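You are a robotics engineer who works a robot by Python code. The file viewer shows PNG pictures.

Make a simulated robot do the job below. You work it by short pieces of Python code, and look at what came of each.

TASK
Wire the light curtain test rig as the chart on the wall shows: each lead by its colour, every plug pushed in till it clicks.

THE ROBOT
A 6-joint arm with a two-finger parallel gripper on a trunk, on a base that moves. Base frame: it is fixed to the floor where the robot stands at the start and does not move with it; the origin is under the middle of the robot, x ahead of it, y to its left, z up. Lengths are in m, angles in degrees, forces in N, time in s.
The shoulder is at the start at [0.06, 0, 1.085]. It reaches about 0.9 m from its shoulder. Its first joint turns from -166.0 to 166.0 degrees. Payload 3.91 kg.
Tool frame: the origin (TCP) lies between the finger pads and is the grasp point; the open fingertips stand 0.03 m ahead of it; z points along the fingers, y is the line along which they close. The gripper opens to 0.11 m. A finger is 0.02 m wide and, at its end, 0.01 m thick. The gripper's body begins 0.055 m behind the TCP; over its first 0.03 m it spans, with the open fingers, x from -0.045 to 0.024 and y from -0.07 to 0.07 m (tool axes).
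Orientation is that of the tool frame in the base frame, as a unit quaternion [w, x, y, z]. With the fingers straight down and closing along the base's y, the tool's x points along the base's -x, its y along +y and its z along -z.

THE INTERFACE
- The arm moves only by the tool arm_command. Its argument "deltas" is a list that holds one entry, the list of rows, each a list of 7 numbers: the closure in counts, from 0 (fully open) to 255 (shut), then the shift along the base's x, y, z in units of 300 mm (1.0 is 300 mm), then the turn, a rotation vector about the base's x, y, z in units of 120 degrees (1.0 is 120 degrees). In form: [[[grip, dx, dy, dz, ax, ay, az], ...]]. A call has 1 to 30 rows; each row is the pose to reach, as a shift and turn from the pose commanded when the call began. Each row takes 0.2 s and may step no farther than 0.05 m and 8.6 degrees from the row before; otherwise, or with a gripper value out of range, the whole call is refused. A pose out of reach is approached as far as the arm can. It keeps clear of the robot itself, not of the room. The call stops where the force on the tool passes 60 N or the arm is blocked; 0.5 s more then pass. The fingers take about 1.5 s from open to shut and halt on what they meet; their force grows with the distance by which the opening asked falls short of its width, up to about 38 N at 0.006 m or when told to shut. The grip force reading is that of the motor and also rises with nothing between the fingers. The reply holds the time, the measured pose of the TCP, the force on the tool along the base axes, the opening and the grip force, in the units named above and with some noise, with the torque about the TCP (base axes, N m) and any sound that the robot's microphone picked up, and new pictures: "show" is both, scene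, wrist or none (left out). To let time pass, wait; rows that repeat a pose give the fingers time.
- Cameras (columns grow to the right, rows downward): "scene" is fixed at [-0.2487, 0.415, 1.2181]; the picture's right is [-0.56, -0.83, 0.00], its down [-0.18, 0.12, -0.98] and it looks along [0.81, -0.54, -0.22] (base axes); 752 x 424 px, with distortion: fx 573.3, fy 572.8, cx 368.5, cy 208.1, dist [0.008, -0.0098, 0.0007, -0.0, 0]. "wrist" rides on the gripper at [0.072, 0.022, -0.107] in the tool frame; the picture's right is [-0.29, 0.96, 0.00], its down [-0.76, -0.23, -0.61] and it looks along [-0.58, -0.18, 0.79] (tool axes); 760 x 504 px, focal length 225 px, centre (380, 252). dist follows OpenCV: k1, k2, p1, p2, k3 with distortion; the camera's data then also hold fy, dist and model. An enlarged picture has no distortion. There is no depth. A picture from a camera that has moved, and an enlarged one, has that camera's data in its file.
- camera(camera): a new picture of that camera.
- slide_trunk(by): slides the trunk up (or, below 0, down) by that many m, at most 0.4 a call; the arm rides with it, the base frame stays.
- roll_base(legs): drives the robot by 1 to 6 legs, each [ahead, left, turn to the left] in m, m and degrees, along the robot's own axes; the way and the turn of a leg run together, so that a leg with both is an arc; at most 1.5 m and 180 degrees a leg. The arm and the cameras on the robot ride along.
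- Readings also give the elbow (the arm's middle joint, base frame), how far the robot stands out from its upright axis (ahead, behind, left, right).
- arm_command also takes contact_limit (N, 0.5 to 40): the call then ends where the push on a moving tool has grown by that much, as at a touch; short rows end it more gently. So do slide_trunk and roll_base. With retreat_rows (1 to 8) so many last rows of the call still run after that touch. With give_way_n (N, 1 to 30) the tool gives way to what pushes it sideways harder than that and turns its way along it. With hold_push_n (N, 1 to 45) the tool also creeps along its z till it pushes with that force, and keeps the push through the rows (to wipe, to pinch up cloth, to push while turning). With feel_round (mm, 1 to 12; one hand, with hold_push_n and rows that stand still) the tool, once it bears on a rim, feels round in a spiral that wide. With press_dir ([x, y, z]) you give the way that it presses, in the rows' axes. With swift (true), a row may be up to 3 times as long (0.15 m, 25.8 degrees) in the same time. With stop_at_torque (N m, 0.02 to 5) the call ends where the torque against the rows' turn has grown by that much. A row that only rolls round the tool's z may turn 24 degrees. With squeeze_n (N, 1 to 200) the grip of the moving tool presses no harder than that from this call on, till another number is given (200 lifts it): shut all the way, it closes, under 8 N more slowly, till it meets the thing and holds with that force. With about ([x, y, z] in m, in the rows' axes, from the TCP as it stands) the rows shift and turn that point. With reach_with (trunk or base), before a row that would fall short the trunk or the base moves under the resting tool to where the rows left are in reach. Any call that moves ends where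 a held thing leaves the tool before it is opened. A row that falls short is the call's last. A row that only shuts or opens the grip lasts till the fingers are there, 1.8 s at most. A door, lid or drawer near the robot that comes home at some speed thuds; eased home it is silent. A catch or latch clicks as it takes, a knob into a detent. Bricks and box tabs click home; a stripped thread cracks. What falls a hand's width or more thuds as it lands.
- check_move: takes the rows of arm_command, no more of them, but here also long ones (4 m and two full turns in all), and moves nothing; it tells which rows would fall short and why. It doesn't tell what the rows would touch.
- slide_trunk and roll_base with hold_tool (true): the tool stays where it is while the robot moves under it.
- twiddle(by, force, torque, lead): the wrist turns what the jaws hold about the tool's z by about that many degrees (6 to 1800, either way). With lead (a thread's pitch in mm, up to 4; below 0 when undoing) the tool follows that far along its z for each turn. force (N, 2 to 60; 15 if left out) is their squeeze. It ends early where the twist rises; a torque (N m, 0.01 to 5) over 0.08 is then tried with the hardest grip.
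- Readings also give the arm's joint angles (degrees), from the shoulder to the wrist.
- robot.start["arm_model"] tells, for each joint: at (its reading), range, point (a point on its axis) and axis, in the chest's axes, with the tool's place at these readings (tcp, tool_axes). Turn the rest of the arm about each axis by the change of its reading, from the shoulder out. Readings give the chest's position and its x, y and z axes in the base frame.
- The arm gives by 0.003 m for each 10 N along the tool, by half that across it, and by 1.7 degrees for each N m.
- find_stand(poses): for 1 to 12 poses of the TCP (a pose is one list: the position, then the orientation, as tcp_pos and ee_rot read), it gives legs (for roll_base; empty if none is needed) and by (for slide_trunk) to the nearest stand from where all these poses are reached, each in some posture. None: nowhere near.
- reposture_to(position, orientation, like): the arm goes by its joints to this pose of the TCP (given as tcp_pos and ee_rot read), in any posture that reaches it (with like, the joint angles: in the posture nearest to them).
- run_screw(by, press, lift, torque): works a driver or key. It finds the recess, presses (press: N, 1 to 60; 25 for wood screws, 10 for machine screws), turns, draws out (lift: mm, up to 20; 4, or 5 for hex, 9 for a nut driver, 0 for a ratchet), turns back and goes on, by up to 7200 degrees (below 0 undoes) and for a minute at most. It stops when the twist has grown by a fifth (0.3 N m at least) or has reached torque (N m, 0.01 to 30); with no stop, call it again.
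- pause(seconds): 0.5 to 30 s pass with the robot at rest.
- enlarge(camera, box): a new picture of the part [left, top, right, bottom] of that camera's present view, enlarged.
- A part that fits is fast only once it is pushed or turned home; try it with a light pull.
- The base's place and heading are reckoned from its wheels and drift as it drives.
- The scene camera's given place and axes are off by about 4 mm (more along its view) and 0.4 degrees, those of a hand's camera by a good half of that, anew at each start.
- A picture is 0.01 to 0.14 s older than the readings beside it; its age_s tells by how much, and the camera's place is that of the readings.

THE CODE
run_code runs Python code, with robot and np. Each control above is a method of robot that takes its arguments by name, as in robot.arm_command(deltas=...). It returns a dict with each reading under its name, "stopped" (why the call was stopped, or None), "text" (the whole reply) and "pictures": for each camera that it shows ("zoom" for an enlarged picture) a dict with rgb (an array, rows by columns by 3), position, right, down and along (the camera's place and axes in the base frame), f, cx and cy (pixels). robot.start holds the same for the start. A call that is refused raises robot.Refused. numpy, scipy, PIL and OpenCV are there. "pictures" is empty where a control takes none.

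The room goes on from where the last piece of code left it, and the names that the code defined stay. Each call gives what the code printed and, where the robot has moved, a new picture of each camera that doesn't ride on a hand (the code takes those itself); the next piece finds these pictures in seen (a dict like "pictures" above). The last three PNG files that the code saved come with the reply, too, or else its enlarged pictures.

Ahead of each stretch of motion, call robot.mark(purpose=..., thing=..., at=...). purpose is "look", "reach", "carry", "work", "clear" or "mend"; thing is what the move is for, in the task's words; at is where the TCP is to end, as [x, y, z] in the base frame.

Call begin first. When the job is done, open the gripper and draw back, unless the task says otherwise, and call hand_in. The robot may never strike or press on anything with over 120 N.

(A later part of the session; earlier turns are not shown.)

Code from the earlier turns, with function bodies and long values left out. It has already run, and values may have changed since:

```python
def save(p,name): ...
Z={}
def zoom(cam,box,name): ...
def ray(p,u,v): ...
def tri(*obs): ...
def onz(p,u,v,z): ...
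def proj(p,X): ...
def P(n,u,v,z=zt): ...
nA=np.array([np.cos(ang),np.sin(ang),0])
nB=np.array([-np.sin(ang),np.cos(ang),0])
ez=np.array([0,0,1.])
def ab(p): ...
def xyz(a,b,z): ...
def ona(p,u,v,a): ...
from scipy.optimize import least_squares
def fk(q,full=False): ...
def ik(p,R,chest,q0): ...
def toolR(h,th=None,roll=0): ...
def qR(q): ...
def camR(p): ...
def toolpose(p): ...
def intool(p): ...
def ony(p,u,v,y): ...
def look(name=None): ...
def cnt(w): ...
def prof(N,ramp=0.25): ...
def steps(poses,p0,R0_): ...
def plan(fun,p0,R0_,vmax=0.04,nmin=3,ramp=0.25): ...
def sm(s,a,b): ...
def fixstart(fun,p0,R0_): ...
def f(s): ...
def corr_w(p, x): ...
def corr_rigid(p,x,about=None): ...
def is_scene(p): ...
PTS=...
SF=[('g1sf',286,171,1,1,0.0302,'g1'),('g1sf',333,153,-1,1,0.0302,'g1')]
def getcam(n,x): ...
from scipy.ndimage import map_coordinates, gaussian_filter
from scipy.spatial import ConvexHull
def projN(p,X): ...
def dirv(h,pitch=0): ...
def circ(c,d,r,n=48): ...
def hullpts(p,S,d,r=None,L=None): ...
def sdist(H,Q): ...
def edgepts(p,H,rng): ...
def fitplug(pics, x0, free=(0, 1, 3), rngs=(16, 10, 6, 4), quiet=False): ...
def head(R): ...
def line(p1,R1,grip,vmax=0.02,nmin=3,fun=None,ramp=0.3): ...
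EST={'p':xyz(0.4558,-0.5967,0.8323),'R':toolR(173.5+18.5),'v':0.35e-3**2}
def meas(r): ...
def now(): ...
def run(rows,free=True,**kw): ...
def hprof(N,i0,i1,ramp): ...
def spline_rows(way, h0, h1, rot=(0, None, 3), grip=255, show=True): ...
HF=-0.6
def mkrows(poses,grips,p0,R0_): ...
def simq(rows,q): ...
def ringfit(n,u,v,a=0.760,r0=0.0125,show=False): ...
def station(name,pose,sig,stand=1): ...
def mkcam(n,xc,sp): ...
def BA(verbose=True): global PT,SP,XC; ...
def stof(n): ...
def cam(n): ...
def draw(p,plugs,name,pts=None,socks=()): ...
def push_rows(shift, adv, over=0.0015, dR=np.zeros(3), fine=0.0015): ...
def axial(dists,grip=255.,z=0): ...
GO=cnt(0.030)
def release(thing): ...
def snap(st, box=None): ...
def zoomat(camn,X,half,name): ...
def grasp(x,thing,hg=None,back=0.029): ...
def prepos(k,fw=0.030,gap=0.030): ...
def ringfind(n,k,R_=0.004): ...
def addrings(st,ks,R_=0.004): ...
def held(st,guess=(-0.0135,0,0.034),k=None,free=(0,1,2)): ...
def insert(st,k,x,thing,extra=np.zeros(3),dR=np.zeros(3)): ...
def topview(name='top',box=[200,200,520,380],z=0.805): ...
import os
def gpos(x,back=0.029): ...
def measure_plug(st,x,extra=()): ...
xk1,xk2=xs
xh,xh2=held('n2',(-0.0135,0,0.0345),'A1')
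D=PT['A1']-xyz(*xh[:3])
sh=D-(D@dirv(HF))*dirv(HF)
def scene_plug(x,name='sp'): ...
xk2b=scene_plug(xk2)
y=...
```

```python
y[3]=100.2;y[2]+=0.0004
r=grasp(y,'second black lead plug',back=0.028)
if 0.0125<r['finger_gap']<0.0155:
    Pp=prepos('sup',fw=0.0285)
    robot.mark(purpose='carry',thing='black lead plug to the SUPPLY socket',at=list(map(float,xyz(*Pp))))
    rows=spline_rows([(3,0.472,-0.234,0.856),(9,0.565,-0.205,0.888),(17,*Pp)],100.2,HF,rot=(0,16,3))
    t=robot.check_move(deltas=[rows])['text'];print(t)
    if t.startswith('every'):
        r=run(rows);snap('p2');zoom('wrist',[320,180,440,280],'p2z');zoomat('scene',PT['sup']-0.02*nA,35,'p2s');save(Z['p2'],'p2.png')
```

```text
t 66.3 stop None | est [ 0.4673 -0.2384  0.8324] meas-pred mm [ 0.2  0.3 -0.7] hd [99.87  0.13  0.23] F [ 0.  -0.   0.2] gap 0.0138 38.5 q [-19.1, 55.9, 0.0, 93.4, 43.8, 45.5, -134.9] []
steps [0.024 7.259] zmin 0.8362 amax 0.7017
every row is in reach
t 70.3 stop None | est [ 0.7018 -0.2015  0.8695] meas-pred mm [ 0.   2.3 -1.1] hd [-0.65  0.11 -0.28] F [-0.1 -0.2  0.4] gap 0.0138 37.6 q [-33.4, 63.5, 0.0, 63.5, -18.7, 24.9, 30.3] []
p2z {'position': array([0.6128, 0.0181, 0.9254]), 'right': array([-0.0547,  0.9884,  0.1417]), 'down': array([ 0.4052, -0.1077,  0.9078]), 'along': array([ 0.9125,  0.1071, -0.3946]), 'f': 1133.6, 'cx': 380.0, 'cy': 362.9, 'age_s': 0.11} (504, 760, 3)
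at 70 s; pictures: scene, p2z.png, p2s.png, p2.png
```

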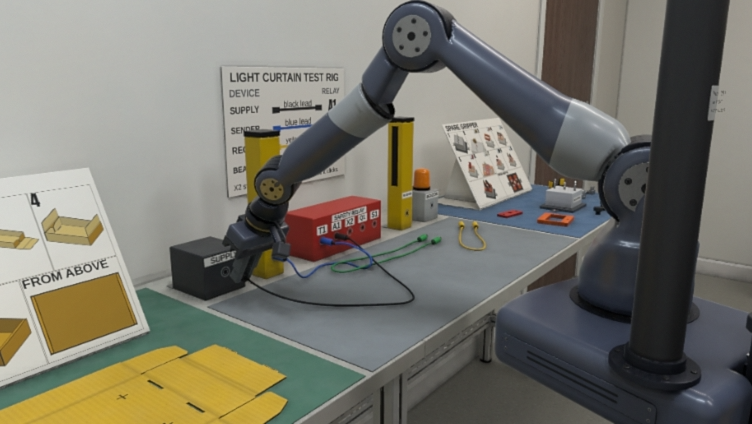

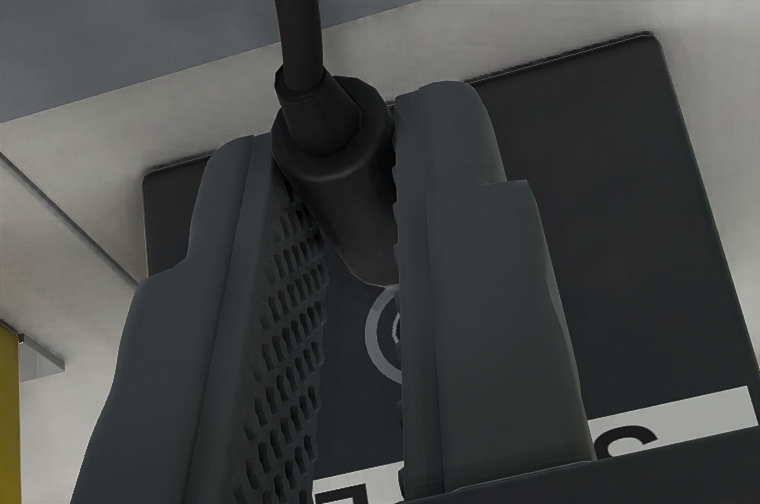

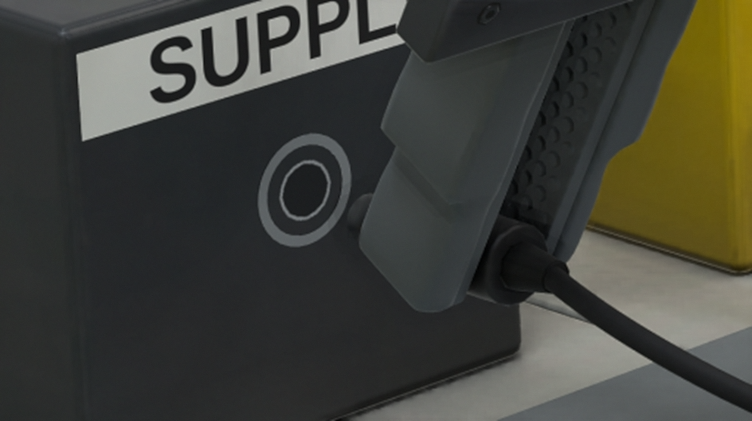

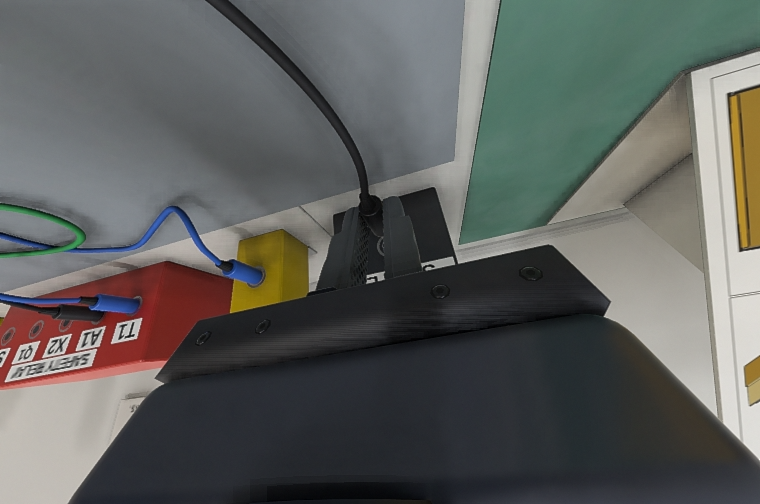

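```python
def arcfit(n,k,umax=394,vmin=292,R_=0.003):
    p=cam(n);im=np.asarray(p['rgb']).astype(float);d=dirv(HF);best=None;a=ab(PT[k])[0]
    def samp(U): return np.stack([map_coordinates(im[...,c],[U[:,1],U[:,0]],order=1,mode='nearest') for c in range(3)],1)
    for db in np.arange(-R_,R_+1e-6,0.0003):
        for dz in np.arange(-R_,R_+1e-6,0.0003):
            X=PT[k]+db*nB+dz*ez;U=[projN(p,circ(X,d,r_,120)) for r_ in (0.0096,0.0113,0.0078)]
            m=(U[2][:,0]<umax)&(U[1][:,1]>vmin)
            if m.sum()<6: continue
            a_,b_,c_=[samp(u[m]) for u in U];sc=np.sum(np.minimum(np.linalg.norm(a_-b_,axis=1),np.linalg.norm(a_-c_,axis=1)))
            if best is None or sc>best[0]: best=(sc,X)
    x=ab(best[1])[1:]
    def H(y):
        U=projN(p,circ(xyz(a,y[0],y[1]),d,0.0105,96));return U[ConvexHull(U).vertices]
    for rng in (5,3):
        Q=edgepts(p,H(x),rng);Q=Q[(Q[:,0]<umax)&(Q[:,1]>vmin)]
        s=least_squares(lambda y:sdist(H(y*1e-3),Q),x*1e3,loss='cauchy',f_scale=0.7,jac='3-point');x=s.x*1e-3
    uv=proj(p,xyz(a,*x));print('arc offset mm',(x-ab(PT[k])[1:])*1e3,'res',np.median(np.abs(s.fun)).round(2),len(Q))
    return (n,uv[0],uv[1],1.0)
for n,k in (('n2z','A1'),('m1z','T1')): arcfit(n,k)
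PTS['sup'].append(arcfit('p2z','sup'))
BA(False);cam_scene=cam('S0');print(ab(SP['p2'][0]),head(SP['p2'][1]),ab(PT['sup']))
xh,xh2=held('p2',(-0.0132,0.0003,0.0337),'sup')
```

```text
arc offset mm [0.1561 0.0283] res 0.07 22
arc offset mm [ 0.0566 -0.0084] res 0.05 20
arc offset mm [0.1041 0.1356] res 0.01 25
[ 0.7017 -0.2015  0.8694] (np.float64(-0.6251069059390588), np.float64(0.05241382482135028), np.float64(-0.14063263849042099)) [ 0.7603 -0.2036  0.8473]
plug [ 0.7303 -0.2018  0.8469 -0.6251  0.0524  0.0075  0.03  ] med res 0.71 85
plug [ 0.7303 -0.2016  0.8466 -0.1261 -0.827   0.0075  0.03  ] med res 0.62 89
in tool [-0.0134  0.0001  0.0338]
adv 0.03007215230581734 shift mm [-0.0152 -1.4485  0.4544]
at 70 s; pictures: o1.png, o2.png
```

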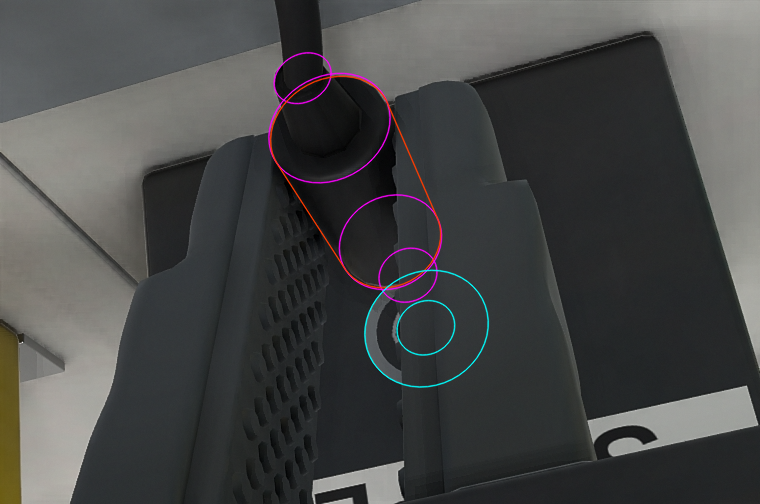

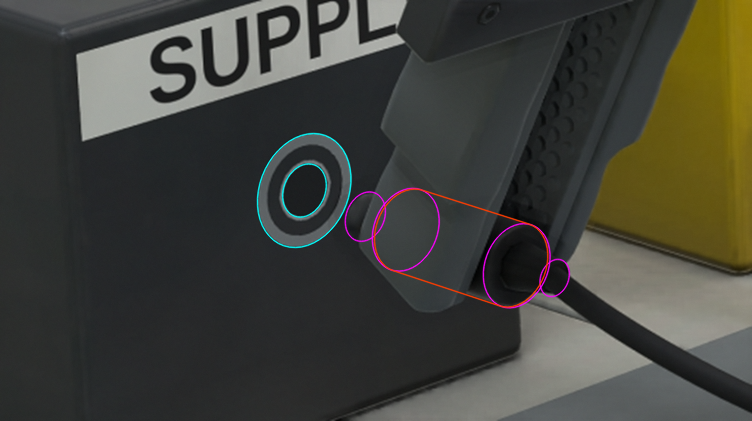

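```python
r=insert('p2','sup',xh,'black plug into the SUPPLY socket')
topview(box=[310,200,510,315])
```

```text
t 73.5 stop None | est [ 0.7373 -0.2033  0.8699] meas-pred mm [-2.7 -0.5  0.1] hd [-0.52 -0.46 -0.16] F [-9.5  2.   1.3] gap 0.0138 37.5 q [-32.3, 67.6, 0.0, 54.3, -14.1, 30.2, 24.6] ['heard: snap']
t 74.4 stop None | est [ 0.7307 -0.2033  0.8699] meas-pred mm [ 3.2 -0.2 -0.4] hd [-0.52  0.25 -0.02] F [ 3.9  2.2 -0.6] gap 0.0138 37.8 q [-32.4, 67.1, 0.0, 55.5, -14.9, 28.7, 25.5] []
post_w {'position': array([0.6428, 0.0253, 0.9258]), 'right': array([-0.0555,  0.9876,  0.1462]), 'down': array([ 0.405 , -0.1116,  0.9075]), 'along': array([ 0.9127,  0.1096, -0.3938]), 'f': 1133.6, 'cx': 380.0, 'cy': 362.9, 'age_s': 0.083} (504, 760, 3)
at 74 s; pictures: scene, post_s.png, big.png, top.png
```

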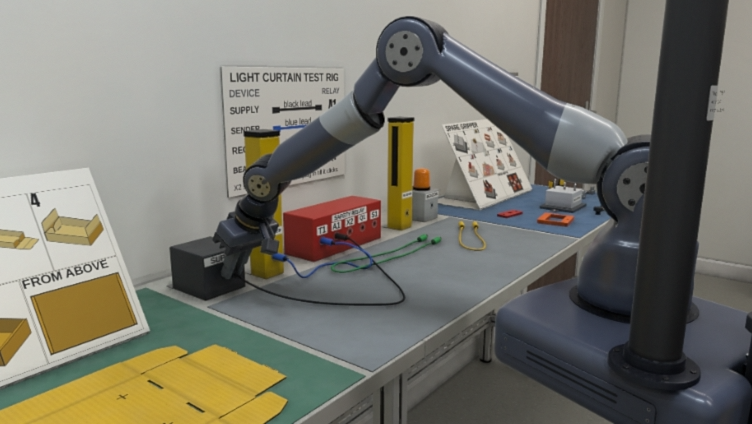

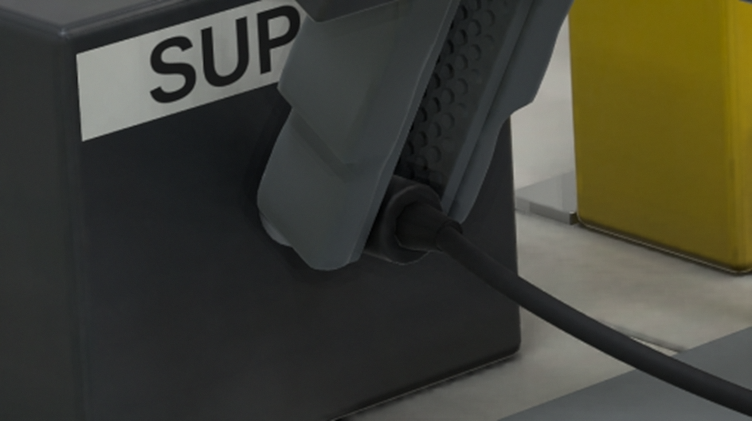

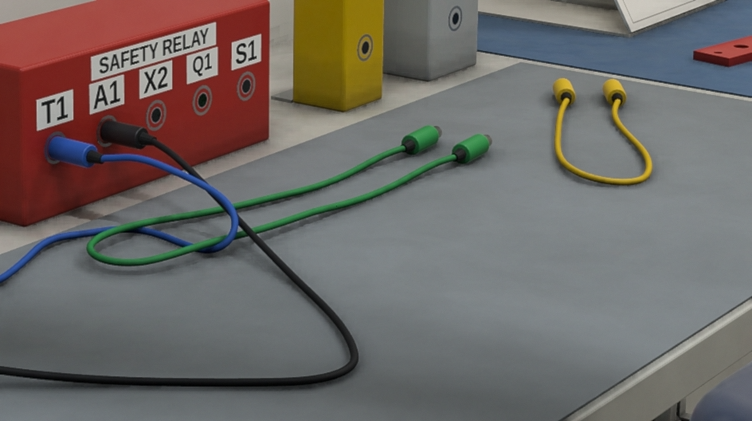

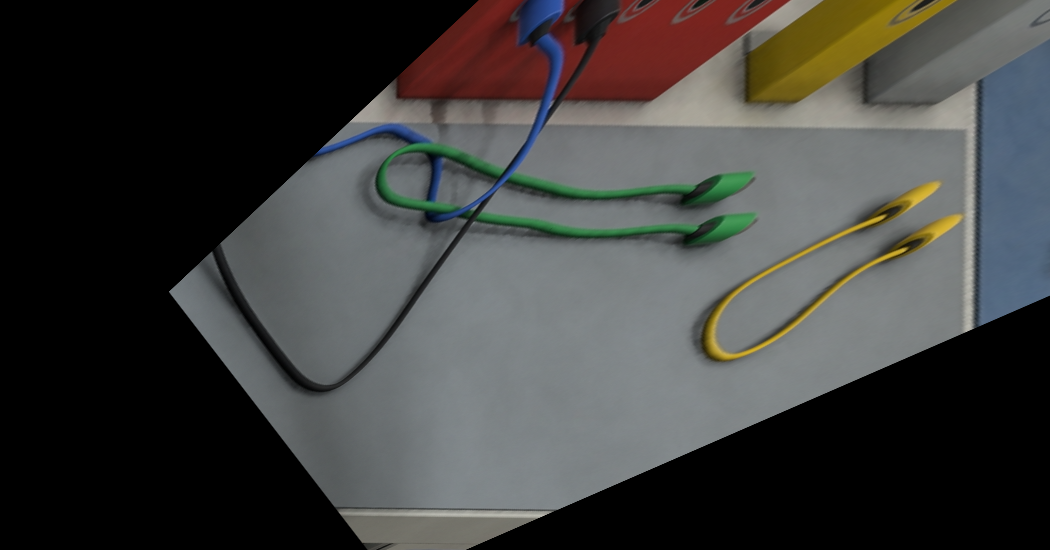

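```python
zoom('scene',[402,222,462,256],'gg');zoom('scene',[440,208,500,242],'yy')
def guess(n,old,u0,v0,u1,v1):
    # from the first pictures: relief point and front point
    c=cam(old);E=onz(c,u0,v0,0.8097);F=onz(c,u1,v1,0.8097);v=ab(F-E);h=np.degrees(np.arctan2(v[1],v[0]));return [*ab(E+dirv(h)*0.032),h]
xgF=fitplug([cam('gg')],guess('gg','oth',124,152,175,128),free=(0,1,3),rngs=(14,10,6,4))
xgN=fitplug([cam('gg')],guess('gg','oth',208,167,259,143),free=(0,1,3),rngs=(14,10,6,4))
xyF=fitplug([cam('yy')],guess('yy','oth',388,68,381,50),free=(0,1,3),rngs=(14,10,6,4))
xyN=fitplug([cam('yy')],guess('yy','oth',474,70,465,52),free=(0,1,3),rngs=(14,10,6,4))
draw(cam('gg'),[(xyz(*x[:3]),dirv(x[3])) for x in (xgF,xgN)],'o1');draw(cam('yy'),[(xyz(*x[:3]),dirv(x[3])) for x in (xyF,xyN)],'o2')
ch2=np.array([0.1+0.1445,-0.307-0.4472,1.085])
for nm,p,h in [('gF',gpos(xgF),xgF[3]),('gN',gpos(xgN),xgN[3]),('yF',gpos(xyF),xyF[3]),('yN',gpos(xyN),xyN[3])]+[(k,prepos(k,gap=-0.005),0) for k in ('Q1','S1','rec','bea')]:
    p=np.array(p);p[2]=max(p[2],0.832);q,e=ik(xyz(*p),toolR(h+18.5),ch2,[0,60,60,0,40,-h]);print(nm,p,q.round(0),round(e,3))
```

```text
gg {'position': array([-0.2487,  0.415 ,  1.2181]), 'right': array([-0.5553, -0.8317,  0.    ]), 'down': array([-0.1837,  0.1227, -0.9753]), 'along': array([ 0.8111, -0.5416, -0.2209]), 'f': 7085.7, 'cx': -408.4, 'cy': -171.8, 'age_s': 0.101} (421, 752, 3)
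yy {'position': array([-0.2487,  0.415 ,  1.2181]), 'right': array([-0.5553, -0.8317,  0.    ]), 'down': array([-0.1837,  0.1227, -0.9753]), 'along': array([ 0.8111, -0.5416, -0.2209]), 'f': 7085.7, 'cx': -878.3, 'cy': 0.9, 'age_s': 0.101} (421, 752, 3)
plug [  0.6534  -0.7663   0.8097 -84.6827   0.       0.0075   0.03  ] med res 0.43 81
plug [  0.6135  -0.7688   0.8097 -84.6346   0.       0.0075   0.03  ] med res 0.42 81
plug [  0.6442  -0.9465   0.8097 -56.1965   0.       0.0075   0.03  ] med res 0.48 81
plug [  0.6121  -0.968    0.8097 -56.2159   0.       0.0075   0.03  ] med res 0.41 82
gF [ 0.6508 -0.7374  0.832 ] [-35.  75.  46. -32.  69. 115.] 0.0
gN [ 0.6108 -0.7399  0.832 ] [-36.  70.  58. -33.  63. 120.] 0.0
yF [ 0.628  -0.9224  0.832 ] [-16.  64.  73. -47.  34.  91.] 0.0
yN [ 0.596  -0.9439  0.832 ] [-13.  61.  80. -52.  29.  95.] 0.0
Q1 [ 0.7304 -0.632   0.87  ] [-36.  69.  51. -16.  32.  29.] 0.0
S1 [ 0.7299 -0.682   0.87  ] [-31.  67.  55. -13.  29.  22.] 0.0
rec [ 0.7281 -0.8316  0.8701] [-17.  65.  60.   2.  25.  -4.] 0.0
bea [ 0.7266 -0.9615  0.8701] [ -4.  68.  54.  15.  30. -26.] 0.0
at 74 s; pictures: yy.png, o1.png, o2.png
```

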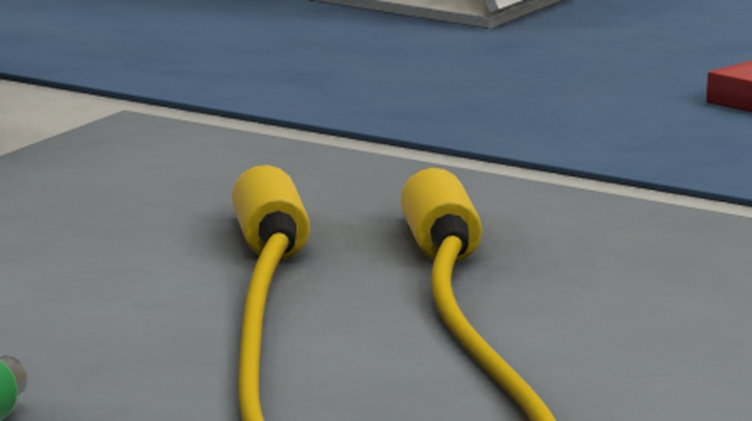

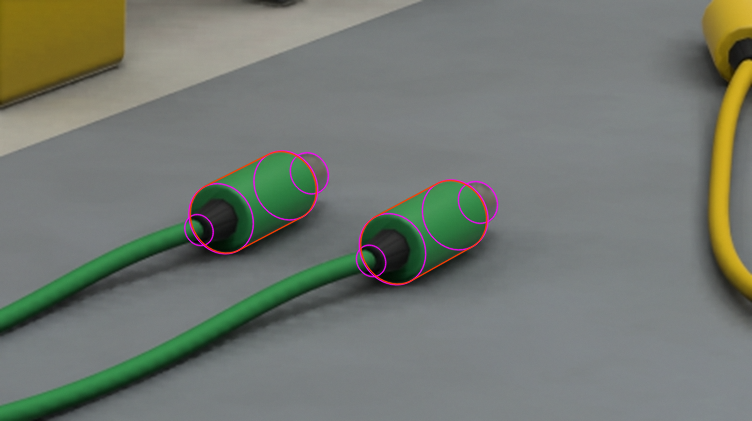

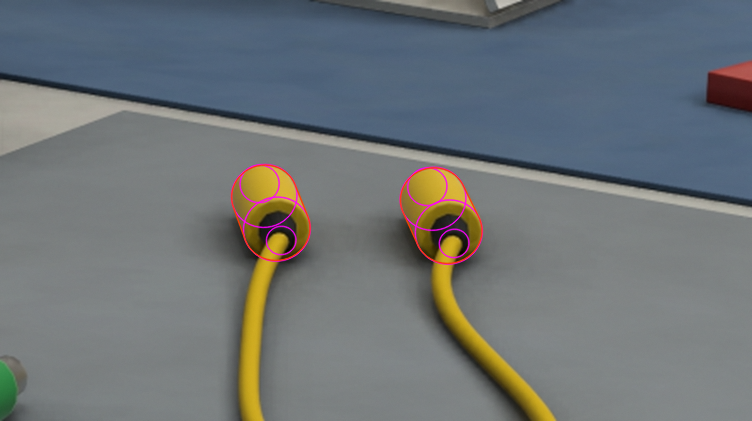

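```python
release('black plug in SUPPLY')
robot.mark(purpose='clear',thing='black plug in SUPPLY',at=list(map(float,xyz(0.605,-0.25,0.935))))
rows=spline_rows([(3,0.72,-0.204,0.894),(8,0.66,-0.22,0.925),(14,0.605,-0.25,0.935)],HF,xgF[3],rot=(1,14,2.5),grip=GO)
t=robot.check_move(deltas=[rows])['text'];print(t)
if t.startswith('every'):
    r=run(rows)
    robot.mark(purpose='reach',thing='green lead plug',at=list(map(float,xyz(0.60,-0.72,0.935))))
    r=robot.roll_base(legs=[[0.1468,-0.4465,0]]);print(r['text'])
    pm,Rm=meas(r);EST.update(p=pm,R=Rm,v=0.6e-3**2);print(ab(pm),head(Rm))
    CUR=2;snap('q0');save(Z['q0'],'q0.png')
```

```text
t 75.5 stop None | est [ 0.7312 -0.2036  0.8699] meas-pred mm [ 1.4 -0.7  0.1] hd [-0.55  0.14 -0.04] F [0.1 0.2 0. ] gap 0.0297 0.0 q [-32.4, 67.1, 0.0, 55.5, -14.9, 28.8, 25.4] []
steps [0.015 7.485] zmin 0.8738 amax 0.73
every row is in reach
t 78.7 stop None | est [ 0.6041 -0.2505  0.9351] meas-pred mm [-1.8 -1.1  0.2] hd [-84.65  -0.01   0.13] F [ 0.  -0.5 -0.8] gap 0.0297 0.0 q [-38.5, 58.0, 0.0, 61.2, -30.7, 71.5, 117.1] []
time_s: 81.6
tcp_pos: [0.7944, -0.5029, 0.9352]
ee_rot: [0.217, 0.528, 0.809, -0.141]
wrist_force: [0.0, 0.0, 0.0]
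torque: [0.01, 0.03, -0.01]
finger_gap: 0.0297
finger_force: 0.1
joint angles: [-38.5, 58.0, 0.0, 61.1, -30.7, 71.6, 117.0]
elbow: [0.5372, -0.5842, 1.3021]
trunk travel left (down, up): [-0.525, 0.065]
robot x, y, heading: [0.2414, -0.7619, -0.6]
stands out: [0.599, 0.296, 0.423, 0.296]
chest position: [0.2427, -0.7623, 1.0856]
chest axes: [[1.0, -0.0082, -0.0008], [0.0082, 1.0, -0.0015], [0.0008, 0.0015, 1.0]]
[ 0.5945 -0.7294  0.9357] (np.float64(-84.69188028962661), np.float64(0.0281040991470072), np.float64(0.11327136498423629))
at 82 s; pictures: scene, q0.png
```

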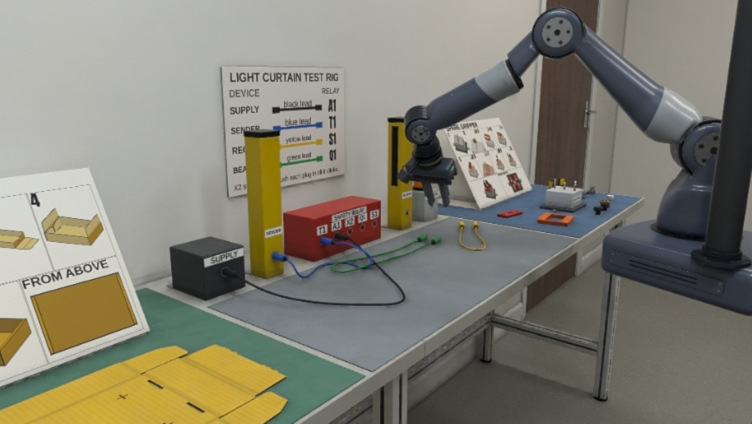

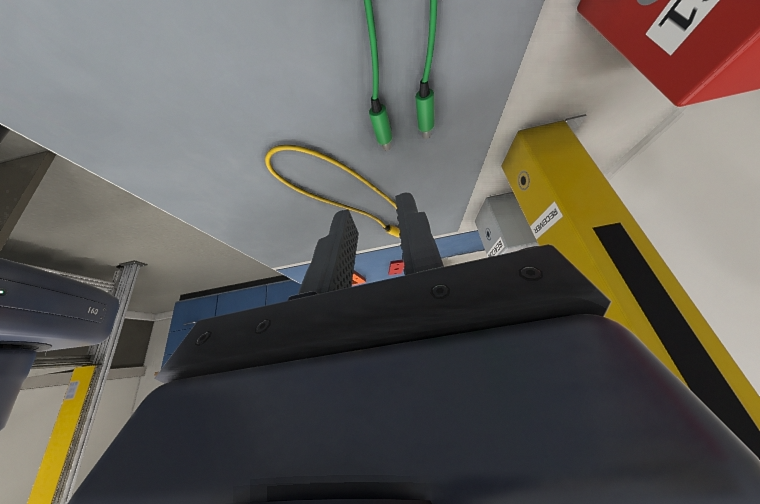

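```python
zoomat('wrist',PT['rec'],60,'q0rec');print(proj(cam('q0rec'),PT['rec']))
zoomat('wrist',xyz(0.634,-0.752,0.81),60,'q0p')
zoomat('scene',EST['p']-0.015*ez,32,'q0f')
yF=fitplug([cam('q0p')],xgF,free=(0,1,3),rngs=(30,20,12,8,5,3));yN=fitplug([cam('q0p')],xgN,free=(0,1,3),rngs=(30,20,12,8,5,3))
draw(cam('q0p'),[(xyz(*x[:3]),dirv(x[3])) for x in (yF,yN)],'o1')
os.remove('q0p.png')
```

```text
[380.804  251.6503]
plug [  0.6534  -0.7708   0.8097 -85.841    0.       0.0075   0.03  ] med res 0.48 79
plug [  0.6134  -0.7736   0.8097 -85.8957   0.       0.0075   0.03  ] med res 0.52 83
at 82 s; pictures: q0rec.png, q0f.png, o1.png
```

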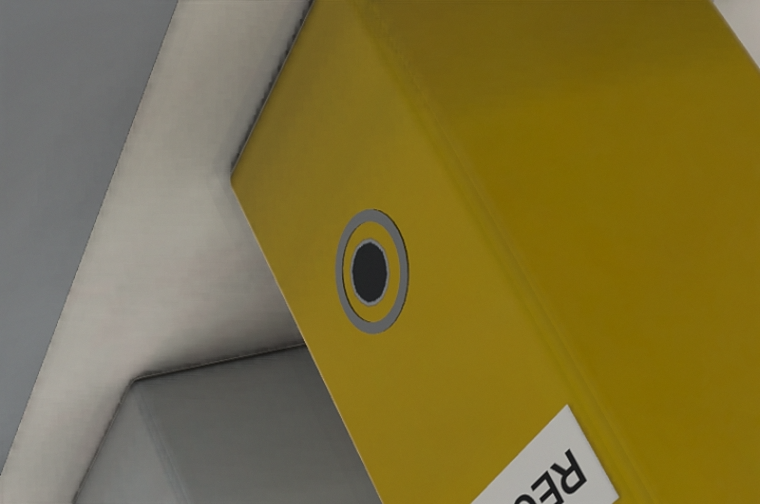

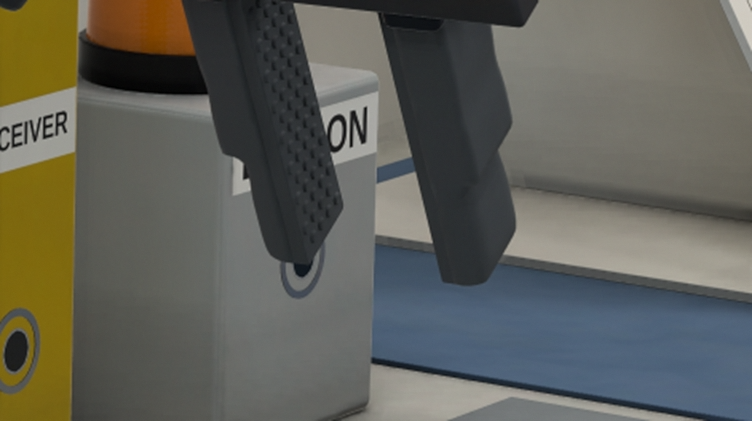

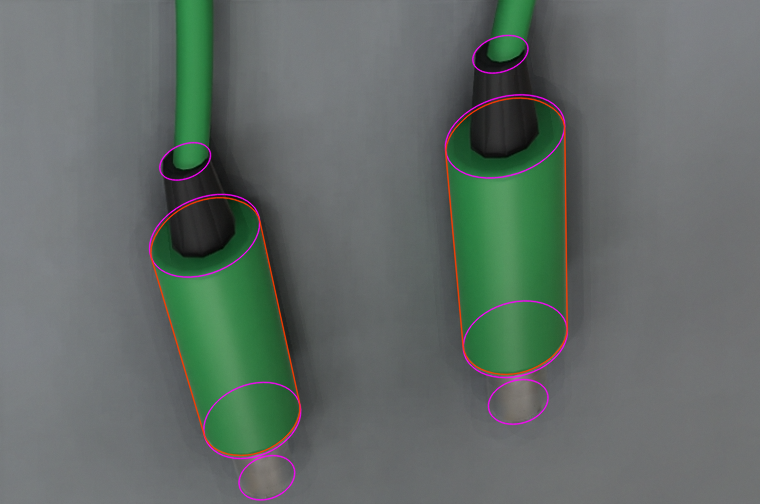

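```python
def centre(x): return xyz(*x[:3])-dirv(x[3])*0.015
PTS['rec'].append(ringfit('q0rec',371,271,a=0.753,r0=0.0105))
for nm,xs_,xw in (('gF',xgF,yF),('gN',xgN,yN)):
    PTS[nm]=[('gg',*proj(cam('gg'),centre(xs_)),1.5),('q0p',*proj(cam('q0p'),centre(xw)),2)]
SF.append(('q0f',309,264,1,1,0.0297,'q0'));SF.append(('q0f',344,207,-1,1,0.0297,'q0'))
BA();cam_scene=cam('S0');print(ab(PT['gF']),ab(PT['gN']))
```

```text
q0rec uv [370.4 271.6] from (371, 271) r 10.68 res 0.41 87
wrist [-4.3008  1.0948  1.8122] [-0.0764 -0.0056 -0.175 ] sd [0.3922 0.2521 1.1016]
scene [ 0.8757 -2.2212  1.2179] [-0.0063  0.2182 -0.5246]
pad [-0.1424  1.0873 -2.035 ] odo [ 0.0001 -0.0034 -0.0049  0.0012 -0.0032 -0.0005]
max res 1.4 rms 0.31
w0 [ 0.1605 -0.4159  1.1335] [-18.8  -30.    -0.02]
w1 [ 0.1587 -0.7393  1.1323] [-18.65 -29.96   0.1 ]
g1 [ 0.4583 -0.6004  0.887 ] [172.94   0.02   0.07]
g2 [ 0.4558 -0.6004  0.8323] [173.47   0.    -0.  ]
i1 [ 0.7015 -0.3382  0.87  ] [-0.82  0.01 -0.22]
h1 [ 0.4659 -0.538   0.8722] [172.13  -0.01   0.1 ]
h2 [ 0.4687 -0.5375  0.8323] [171.46  -0.06   0.03]
m1 [ 0.6978 -0.4862  0.8705] [-0.82 -0.13  0.06]
n1 [ 0.5049 -0.2333  0.8718] [99.91 -0.07  0.04]
n2 [ 0.6985 -0.5363  0.8695] [-0.34 -0.08 -0.06]
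p1 [ 0.4668 -0.2416  0.8729] [100.39  -0.01   0.05]
p2 [ 0.702  -0.2052  0.8694] [-0.65  0.05 -0.14]
q0 [ 0.5946 -0.7293  0.9354] [-84.69   0.02   0.09]
snd [ 0.7591 -0.3369  0.8474] [2.4 1.5 1.1]
sup [ 0.7606 -0.2072  0.8474] [2.8 1.5 1.1]
T1 [ 0.7573 -0.4868  0.8474] [2.  1.4 1.1]
A1 [ 0.7567 -0.5366  0.8474] [1.9 1.4 1.1]
X2 [ 0.756  -0.5865  0.8474] [1.7 1.4 1. ]
Q1 [ 0.7555 -0.6364  0.8474] [1.6 1.3 1. ]
S1 [ 0.755  -0.6865  0.8473] [1.5 1.3 1.1]
rec [ 0.7532 -0.8364  0.8474] [1.3 1.2 1.1]
bea [ 0.7516 -0.9666  0.8474] [1.5 1.5 1.1]
face heading -0.6742170618635082
[ 0.6521 -0.7556  0.8098] [ 0.6123 -0.7584  0.8097]
at 82 s; pictures: none, as the robot has not moved
```

```python
HF=-0.65
def grasp(x,thing,hg=None,back=0.028,vmax=0.013):
    hg=x[3] if hg is None else hg
    g=xyz(*x[:3])-dirv(x[3])*back;g[2]=x[2]+0.0228
    robot.mark(purpose='reach',thing=thing,at=list(map(float,g)))
    rows=line(g,toolR(hg+18.5),GO,vmax=vmax,fun='down')
    rows+= [rows[-1],[255.]+rows[-1][1:]]
    return run(rows)
yF=fitplug([cam('q0p')],yF,free=(0,1,3),rngs=(8,5,3));yF[3]=-85.5
EST['p']=SP['q0'][0].copy()
r=grasp(yF,'green lead plug',vmax=0.02)
zoom('wrist',[320,180,440,280],'tmp')
if 0.0125<r['finger_gap']<0.0155:
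    Pp=prepos('Q1',fw=0.0285)
    robot.mark(purpose='carry',thing='green lead plug to relay socket Q1',at=list(map(float,xyz(*Pp))))
    rows=spline_rows([(3,0.649,-0.738,0.857),(8,0.652,-0.69,0.888),(15,*Pp)],yF[3],HF,rot=(0,14,3))
    t=robot.check_move(deltas=[rows])['text'];print(t)
    if t.startswith('every'):
        r=run(rows);snap('q2');zoom('wrist',[320,180,440,280],'q2z');zoomat('scene',PT['Q1']-0.02*nA,32,'q2s');save(Z['q2'],'q2.png')
```

```text
plug [  0.6533  -0.7706   0.8097 -85.8175   0.       0.0075   0.03  ] med res 0.47 79
t 84.6 stop None | est [ 0.6509 -0.7435  0.8325] meas-pred mm [-0.3 -1.5 -0. ] hd [-85.27   0.01  -0.08] F [ 0.2  0.2 -0.1] gap 0.0138 37.8 q [-35.6, 75.9, 0.0, 43.6, -31.2, 70.4, 115.2] []
tmp {'position': array([ 0.8274, -0.384 ,  0.8886]), 'right': array([0.9787, 0.1463, 0.1439]), 'down': array([-0.0714, -0.4146,  0.9073]), 'along': array([ 0.1925, -0.8982, -0.3953]), 'f': 1133.6, 'cx': 380.0, 'cy': 362.9, 'age_s': 0.1} (504, 760, 3)
steps [0.014 7.142] zmin 0.8364 amax 0.697
every row is in reach
t 88.0 stop None | est [ 0.6972 -0.6358  0.8701] meas-pred mm [ 0.4 -0.1 -0.1] hd [-0.82  0.09  0.14] F [0.9 0.  0. ] gap 0.0138 38.0 q [-37.6, 65.5, 0.0, 59.2, -20.4, 28.1, 35.3] []
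q2z {'position': array([ 0.7467, -0.3958,  0.9261]), 'right': array([-0.0502,  0.9879,  0.1471]), 'down': array([ 0.4065, -0.1144,  0.9064]), 'along': array([ 0.9122,  0.1053, -0.3959]), 'f': 1133.6, 'cx': 380.0, 'cy': 362.9, 'age_s': 0.106} (504, 760, 3)
at 88 s; pictures: scene, q2z.png, q2s.png, q2.png
```

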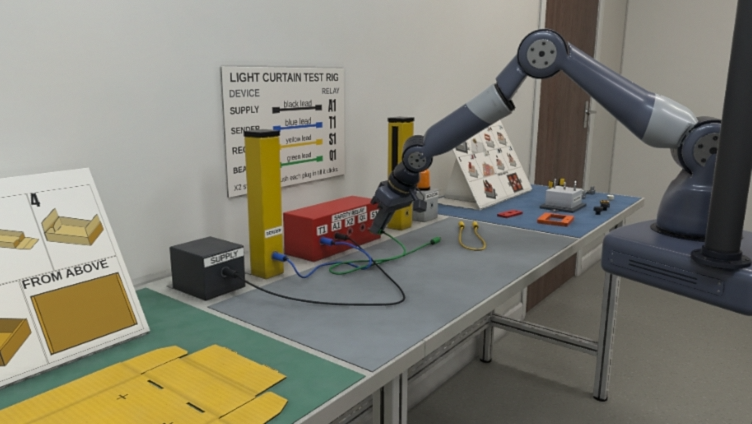

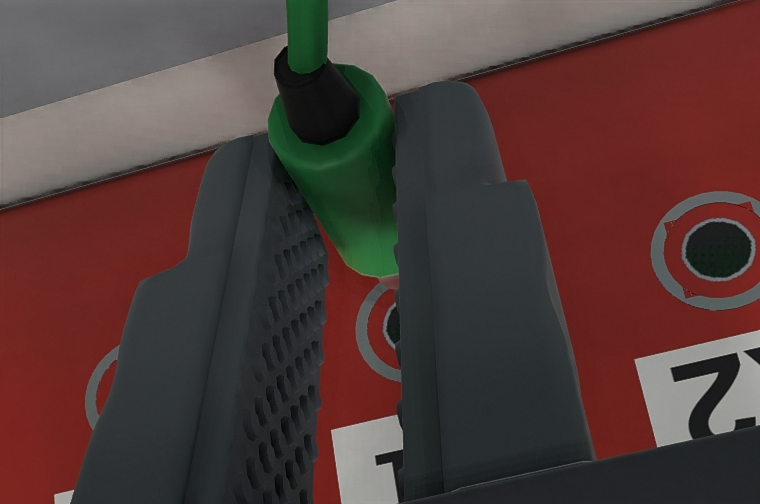

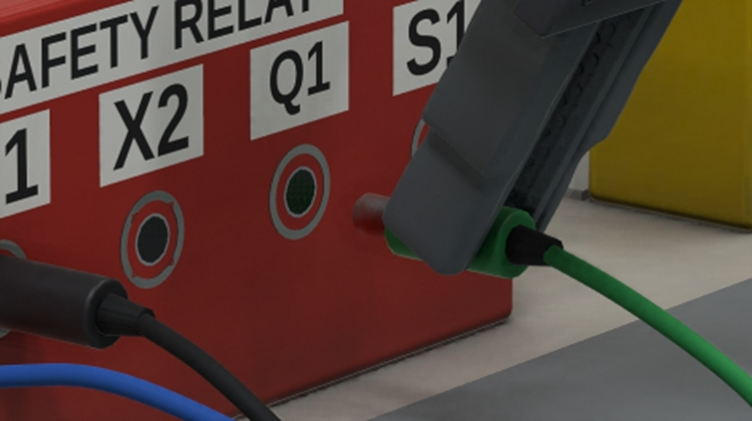

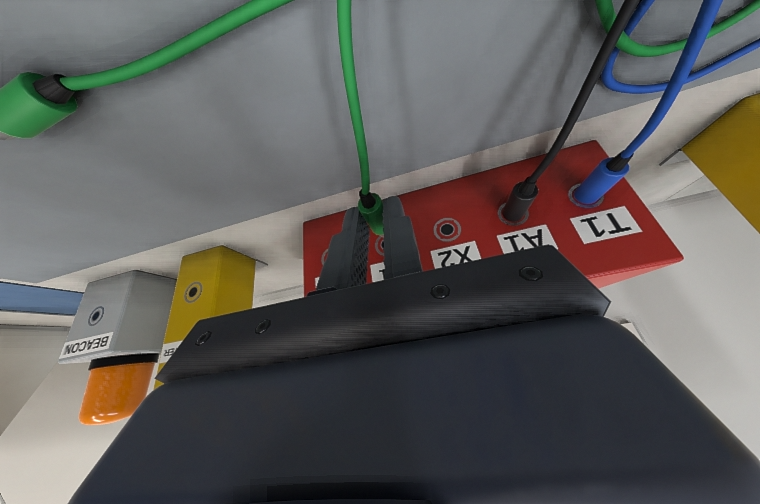

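```python
addrings('q2',['X2','rec','bea'],R_=0.007);PTS['Q1'].append(arcfit('q2z','Q1',R_=0.005))
BA();cam_scene=cam('S0')
xh,xh2=held('q2',(-0.0118,0.0003,0.0335),'Q1')
```

```text
q2X2 uv [355. 258.] from (np.float64(354.4), np.float64(259.0)) r 10.47 res 0.25 90
q2rec uv [362.3 258.7] from (np.float64(361.3), np.float64(258.3)) r 10.71 res 0.5 86
q2bea uv [361.2 258.6] from (np.float64(362.1), np.float64(256.9)) r 10.83 res 0.47 86
arc offset mm [-2.9355 -0.1767] res 0.1 27
wrist [-4.3313  0.9914  3.2321] [-0.1145 -0.0392 -0.1593] sd [0.3814 0.2424 0.8141]
scene [ 0.7847 -2.8055  1.8133] [ 0.0464  0.2389 -0.5456]
pad [-0.1554  1.0288 -0.8453] odo [ 0.0007 -0.0042 -0.0059  0.0023 -0.0036 -0.0027]
max res 1.4 rms 0.34
w0 [ 0.1604 -0.4171  1.1336] [-18.86 -29.99  -0.02]
w1 [ 0.1585 -0.7405  1.1323] [-18.8  -29.97   0.09]
g1 [ 0.4587 -0.6021  0.8871] [172.81   0.01   0.06]
g2 [ 0.4561 -0.6021  0.8323] [173.34   0.    -0.  ]
i1 [ 0.7023 -0.3406  0.87  ] [-0.96  0.01 -0.24]
h1 [ 0.4663 -0.5398  0.8722] [172.    -0.01   0.1 ]
h2 [ 0.4691 -0.5393  0.8323] [171.33  -0.06   0.03]
m1 [ 0.6982 -0.4885  0.8704] [-0.95 -0.13  0.04]
n1 [ 0.506  -0.2352  0.8718] [99.78 -0.07  0.04]
n2 [ 0.6988 -0.5387  0.8695] [-0.47 -0.08 -0.09]
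p1 [ 0.4678 -0.2434  0.8729] [100.26  -0.01   0.05]
p2 [ 0.7031 -0.2075  0.8694] [-0.78  0.05 -0.14]
q0 [ 0.5942 -0.7297  0.9357] [-84.72   0.05   0.1 ]
q2 [ 0.6975 -0.6354  0.87  ] [-0.71  0.04  0.18]
snd [ 0.7607 -0.3395  0.8462] [1.1 0.8 0.8]
sup [ 0.7626 -0.2097  0.8463] [1.3 0.9 0.8]
T1 [ 0.7585 -0.4893  0.8462] [0.9 0.6 0.8]
A1 [ 0.7578 -0.5392  0.8462] [0.9 0.6 0.8]
X2 [ 0.757  -0.589   0.8462] [0.7 0.5 0.8]
Q1 [ 0.7563 -0.6389  0.8462] [0.7 0.5 0.8]
S1 [ 0.7557 -0.6889  0.8461] [0.8 0.5 0.8]
rec [ 0.7535 -0.8385  0.8462] [0.9 0.7 0.9]
bea [ 0.7516 -0.9685  0.8463] [1.3 1.3 0.9]
face heading -0.8285501294487768
plug [ 0.726  -0.6356  0.8452 -0.7073  0.0448  0.0075  0.03  ] med res 0.53 104
plug [ 0.726  -0.6355  0.8453 -0.5063  0.34    0.0075  0.03  ] med res 0.47 100
in tool [-0.0122  0.0001  0.0357]
adv 0.0304223750256271 shift mm [-0.0332 -2.9235  0.9368]
at 88 s; pictures: q2bea.png, o1.png, o2.png
```

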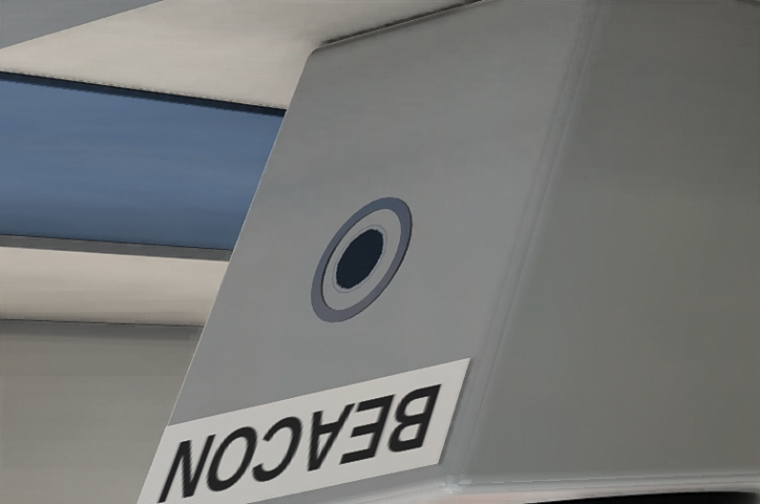

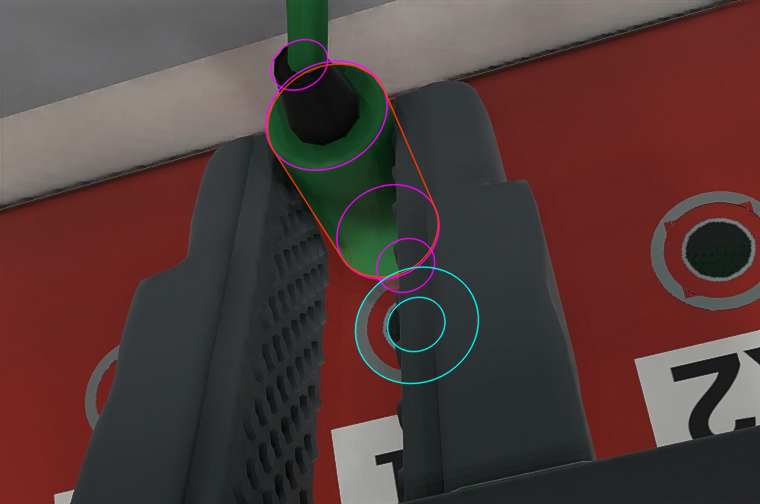

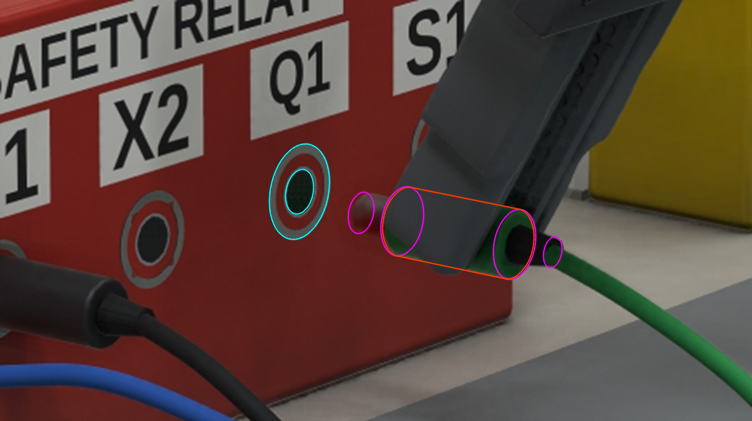

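```python
HF=-0.8
r=insert('q2','Q1',xh,'green plug into relay Q1')
ZP=float((ab(PT['gF'])[2]+ab(PT['gN'])[2])/2);print(ZP, ab(PT['bLrel']),ab(PT['bRrel']))
x0=xyF.copy();x0[1]-=0.006;x0[2]=ZP
Z['yy2']=Z['yy']
def rebase(x,n):
    # same pixel, newest calibration
    return x
xyF2=fitplug([cam('yy')],[*ab(onz(cam('yy'),265,193,ZP)),-56.5],free=(0,1,3),rngs=(14,10,6,4))
xyN2=fitplug([cam('yy')],[*ab(onz(cam('yy'),433,196,ZP)),-56.5],free=(0,1,3),rngs=(14,10,6,4))
draw(cam('yy'),[(xyz(*x[:3]),dirv(x[3])) for x in (xyF2,xyN2)],'o2')
```

```text
t 91.2 stop None | est [ 0.7334 -0.6388  0.871 ] meas-pred mm [-4.3  0.2 -0.7] hd [-0.82 -0.64  0.02] F [-10.2   0.   -0.2] gap 0.0138 37.8 q [-36.3, 69.8, 0.0, 49.1, -15.8, 34.0, 29.3] ['heard: snap']
t 92.1 stop None | est [ 0.7268 -0.6387  0.871 ] meas-pred mm [ 2.1 -0.  -0.8] hd [-0.62  0.02  0.26] F [ 3.3  0.8 -0.6] gap 0.0138 37.3 q [-36.3, 69.2, 0.0, 50.6, -16.6, 32.2, 30.0] []
post_w {'position': array([ 0.7776, -0.3895,  0.9277]), 'right': array([-0.0543,  0.9873,  0.1492]), 'down': array([ 0.4082, -0.1145,  0.9057]), 'along': array([ 0.9113,  0.11  , -0.3968]), 'f': 1133.6, 'cx': 380.0, 'cy': 362.9, 'age_s': 0.079} (504, 760, 3)
0.8088022430125353 [ 0.4722 -0.5626  0.8084] [ 0.4676 -0.6031  0.8085]
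plug [  0.6437  -0.9522   0.8088 -56.2834   0.       0.0075   0.03  ] med res 0.44 82
plug [  0.6115  -0.9737   0.8088 -56.2848   0.       0.0075   0.03  ] med res 0.38 83
at 92 s; pictures: scene, post_w.png, post_s.png, o2.png
```

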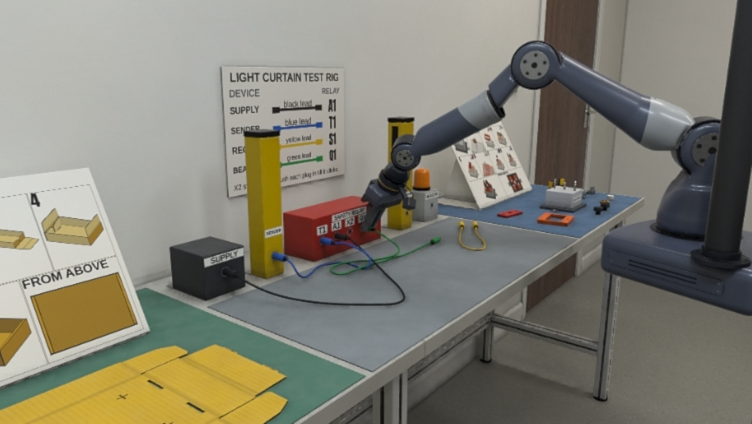

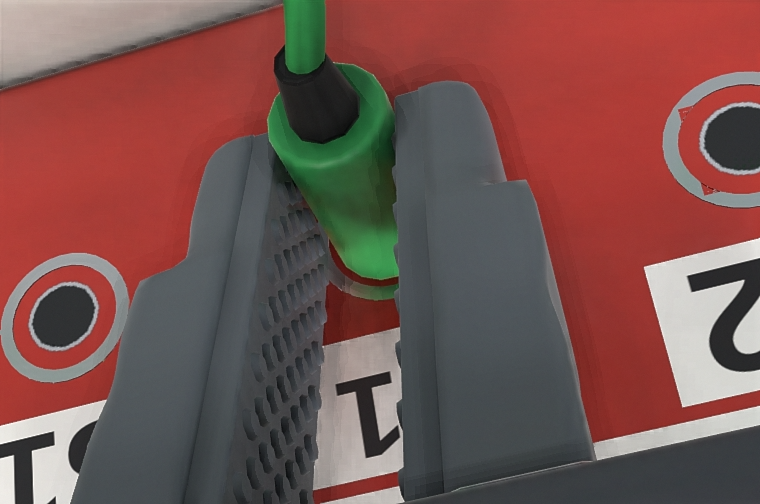

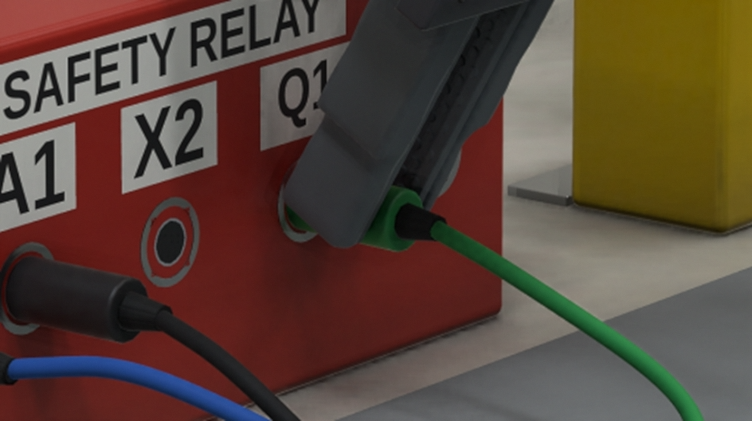

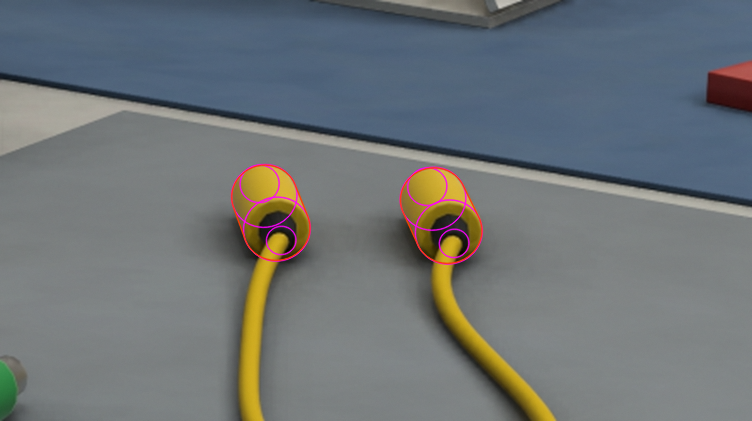

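```python
G=gpos(xyF2,0.028)
release('green plug in Q1')
robot.mark(purpose='reach',thing='yellow lead plug',at=list(map(float,xyz(G[0],G[1],0.832))))
rows=spline_rows([(3,0.714,-0.641,0.896),(8,0.655,-0.77,0.918),(15,G[0],G[1],0.872)],HF,xyF2[3],rot=(2,15,4),grip=GO)
t=robot.check_move(deltas=[rows])['text'];print(t)
if t.startswith('every'):
    r=run(rows);y=measure_plug('r1',xyF2)
```

```text
t 92.7 stop None | est [ 0.7266 -0.6387  0.8712] meas-pred mm [-0.7 -0.1  0.6] hd [-0.63 -0.35 -0.04] F [ 1.1  0.5 -0.3] gap 0.0294 0.0 q [-36.4, 69.1, 0.0, 50.6, -16.6, 32.9, 29.9] []
steps [0.036 5.493] zmin 0.872 amax 0.7252
every row is in reach
t 96.1 stop None | est [ 0.628  -0.9301  0.8726] meas-pred mm [-0.1 -1.8  0.9] hd [-56.31  -0.06   0.13] F [0.7 0.4 0.4] gap 0.0294 0.0 q [-16.3, 58.8, 0.0, 73.3, -42.1, 36.7, 85.5] []
plug [  0.6431  -0.9523   0.8088 -56.167    0.       0.0075   0.03  ] med res 0.93 81
plug [  0.6438  -0.9538   0.8077 -55.7118   2.3279   0.0075   0.03  ] med res 0.27 81
at 96 s; pictures: scene, r1p.png, o1.png, o0.png
```

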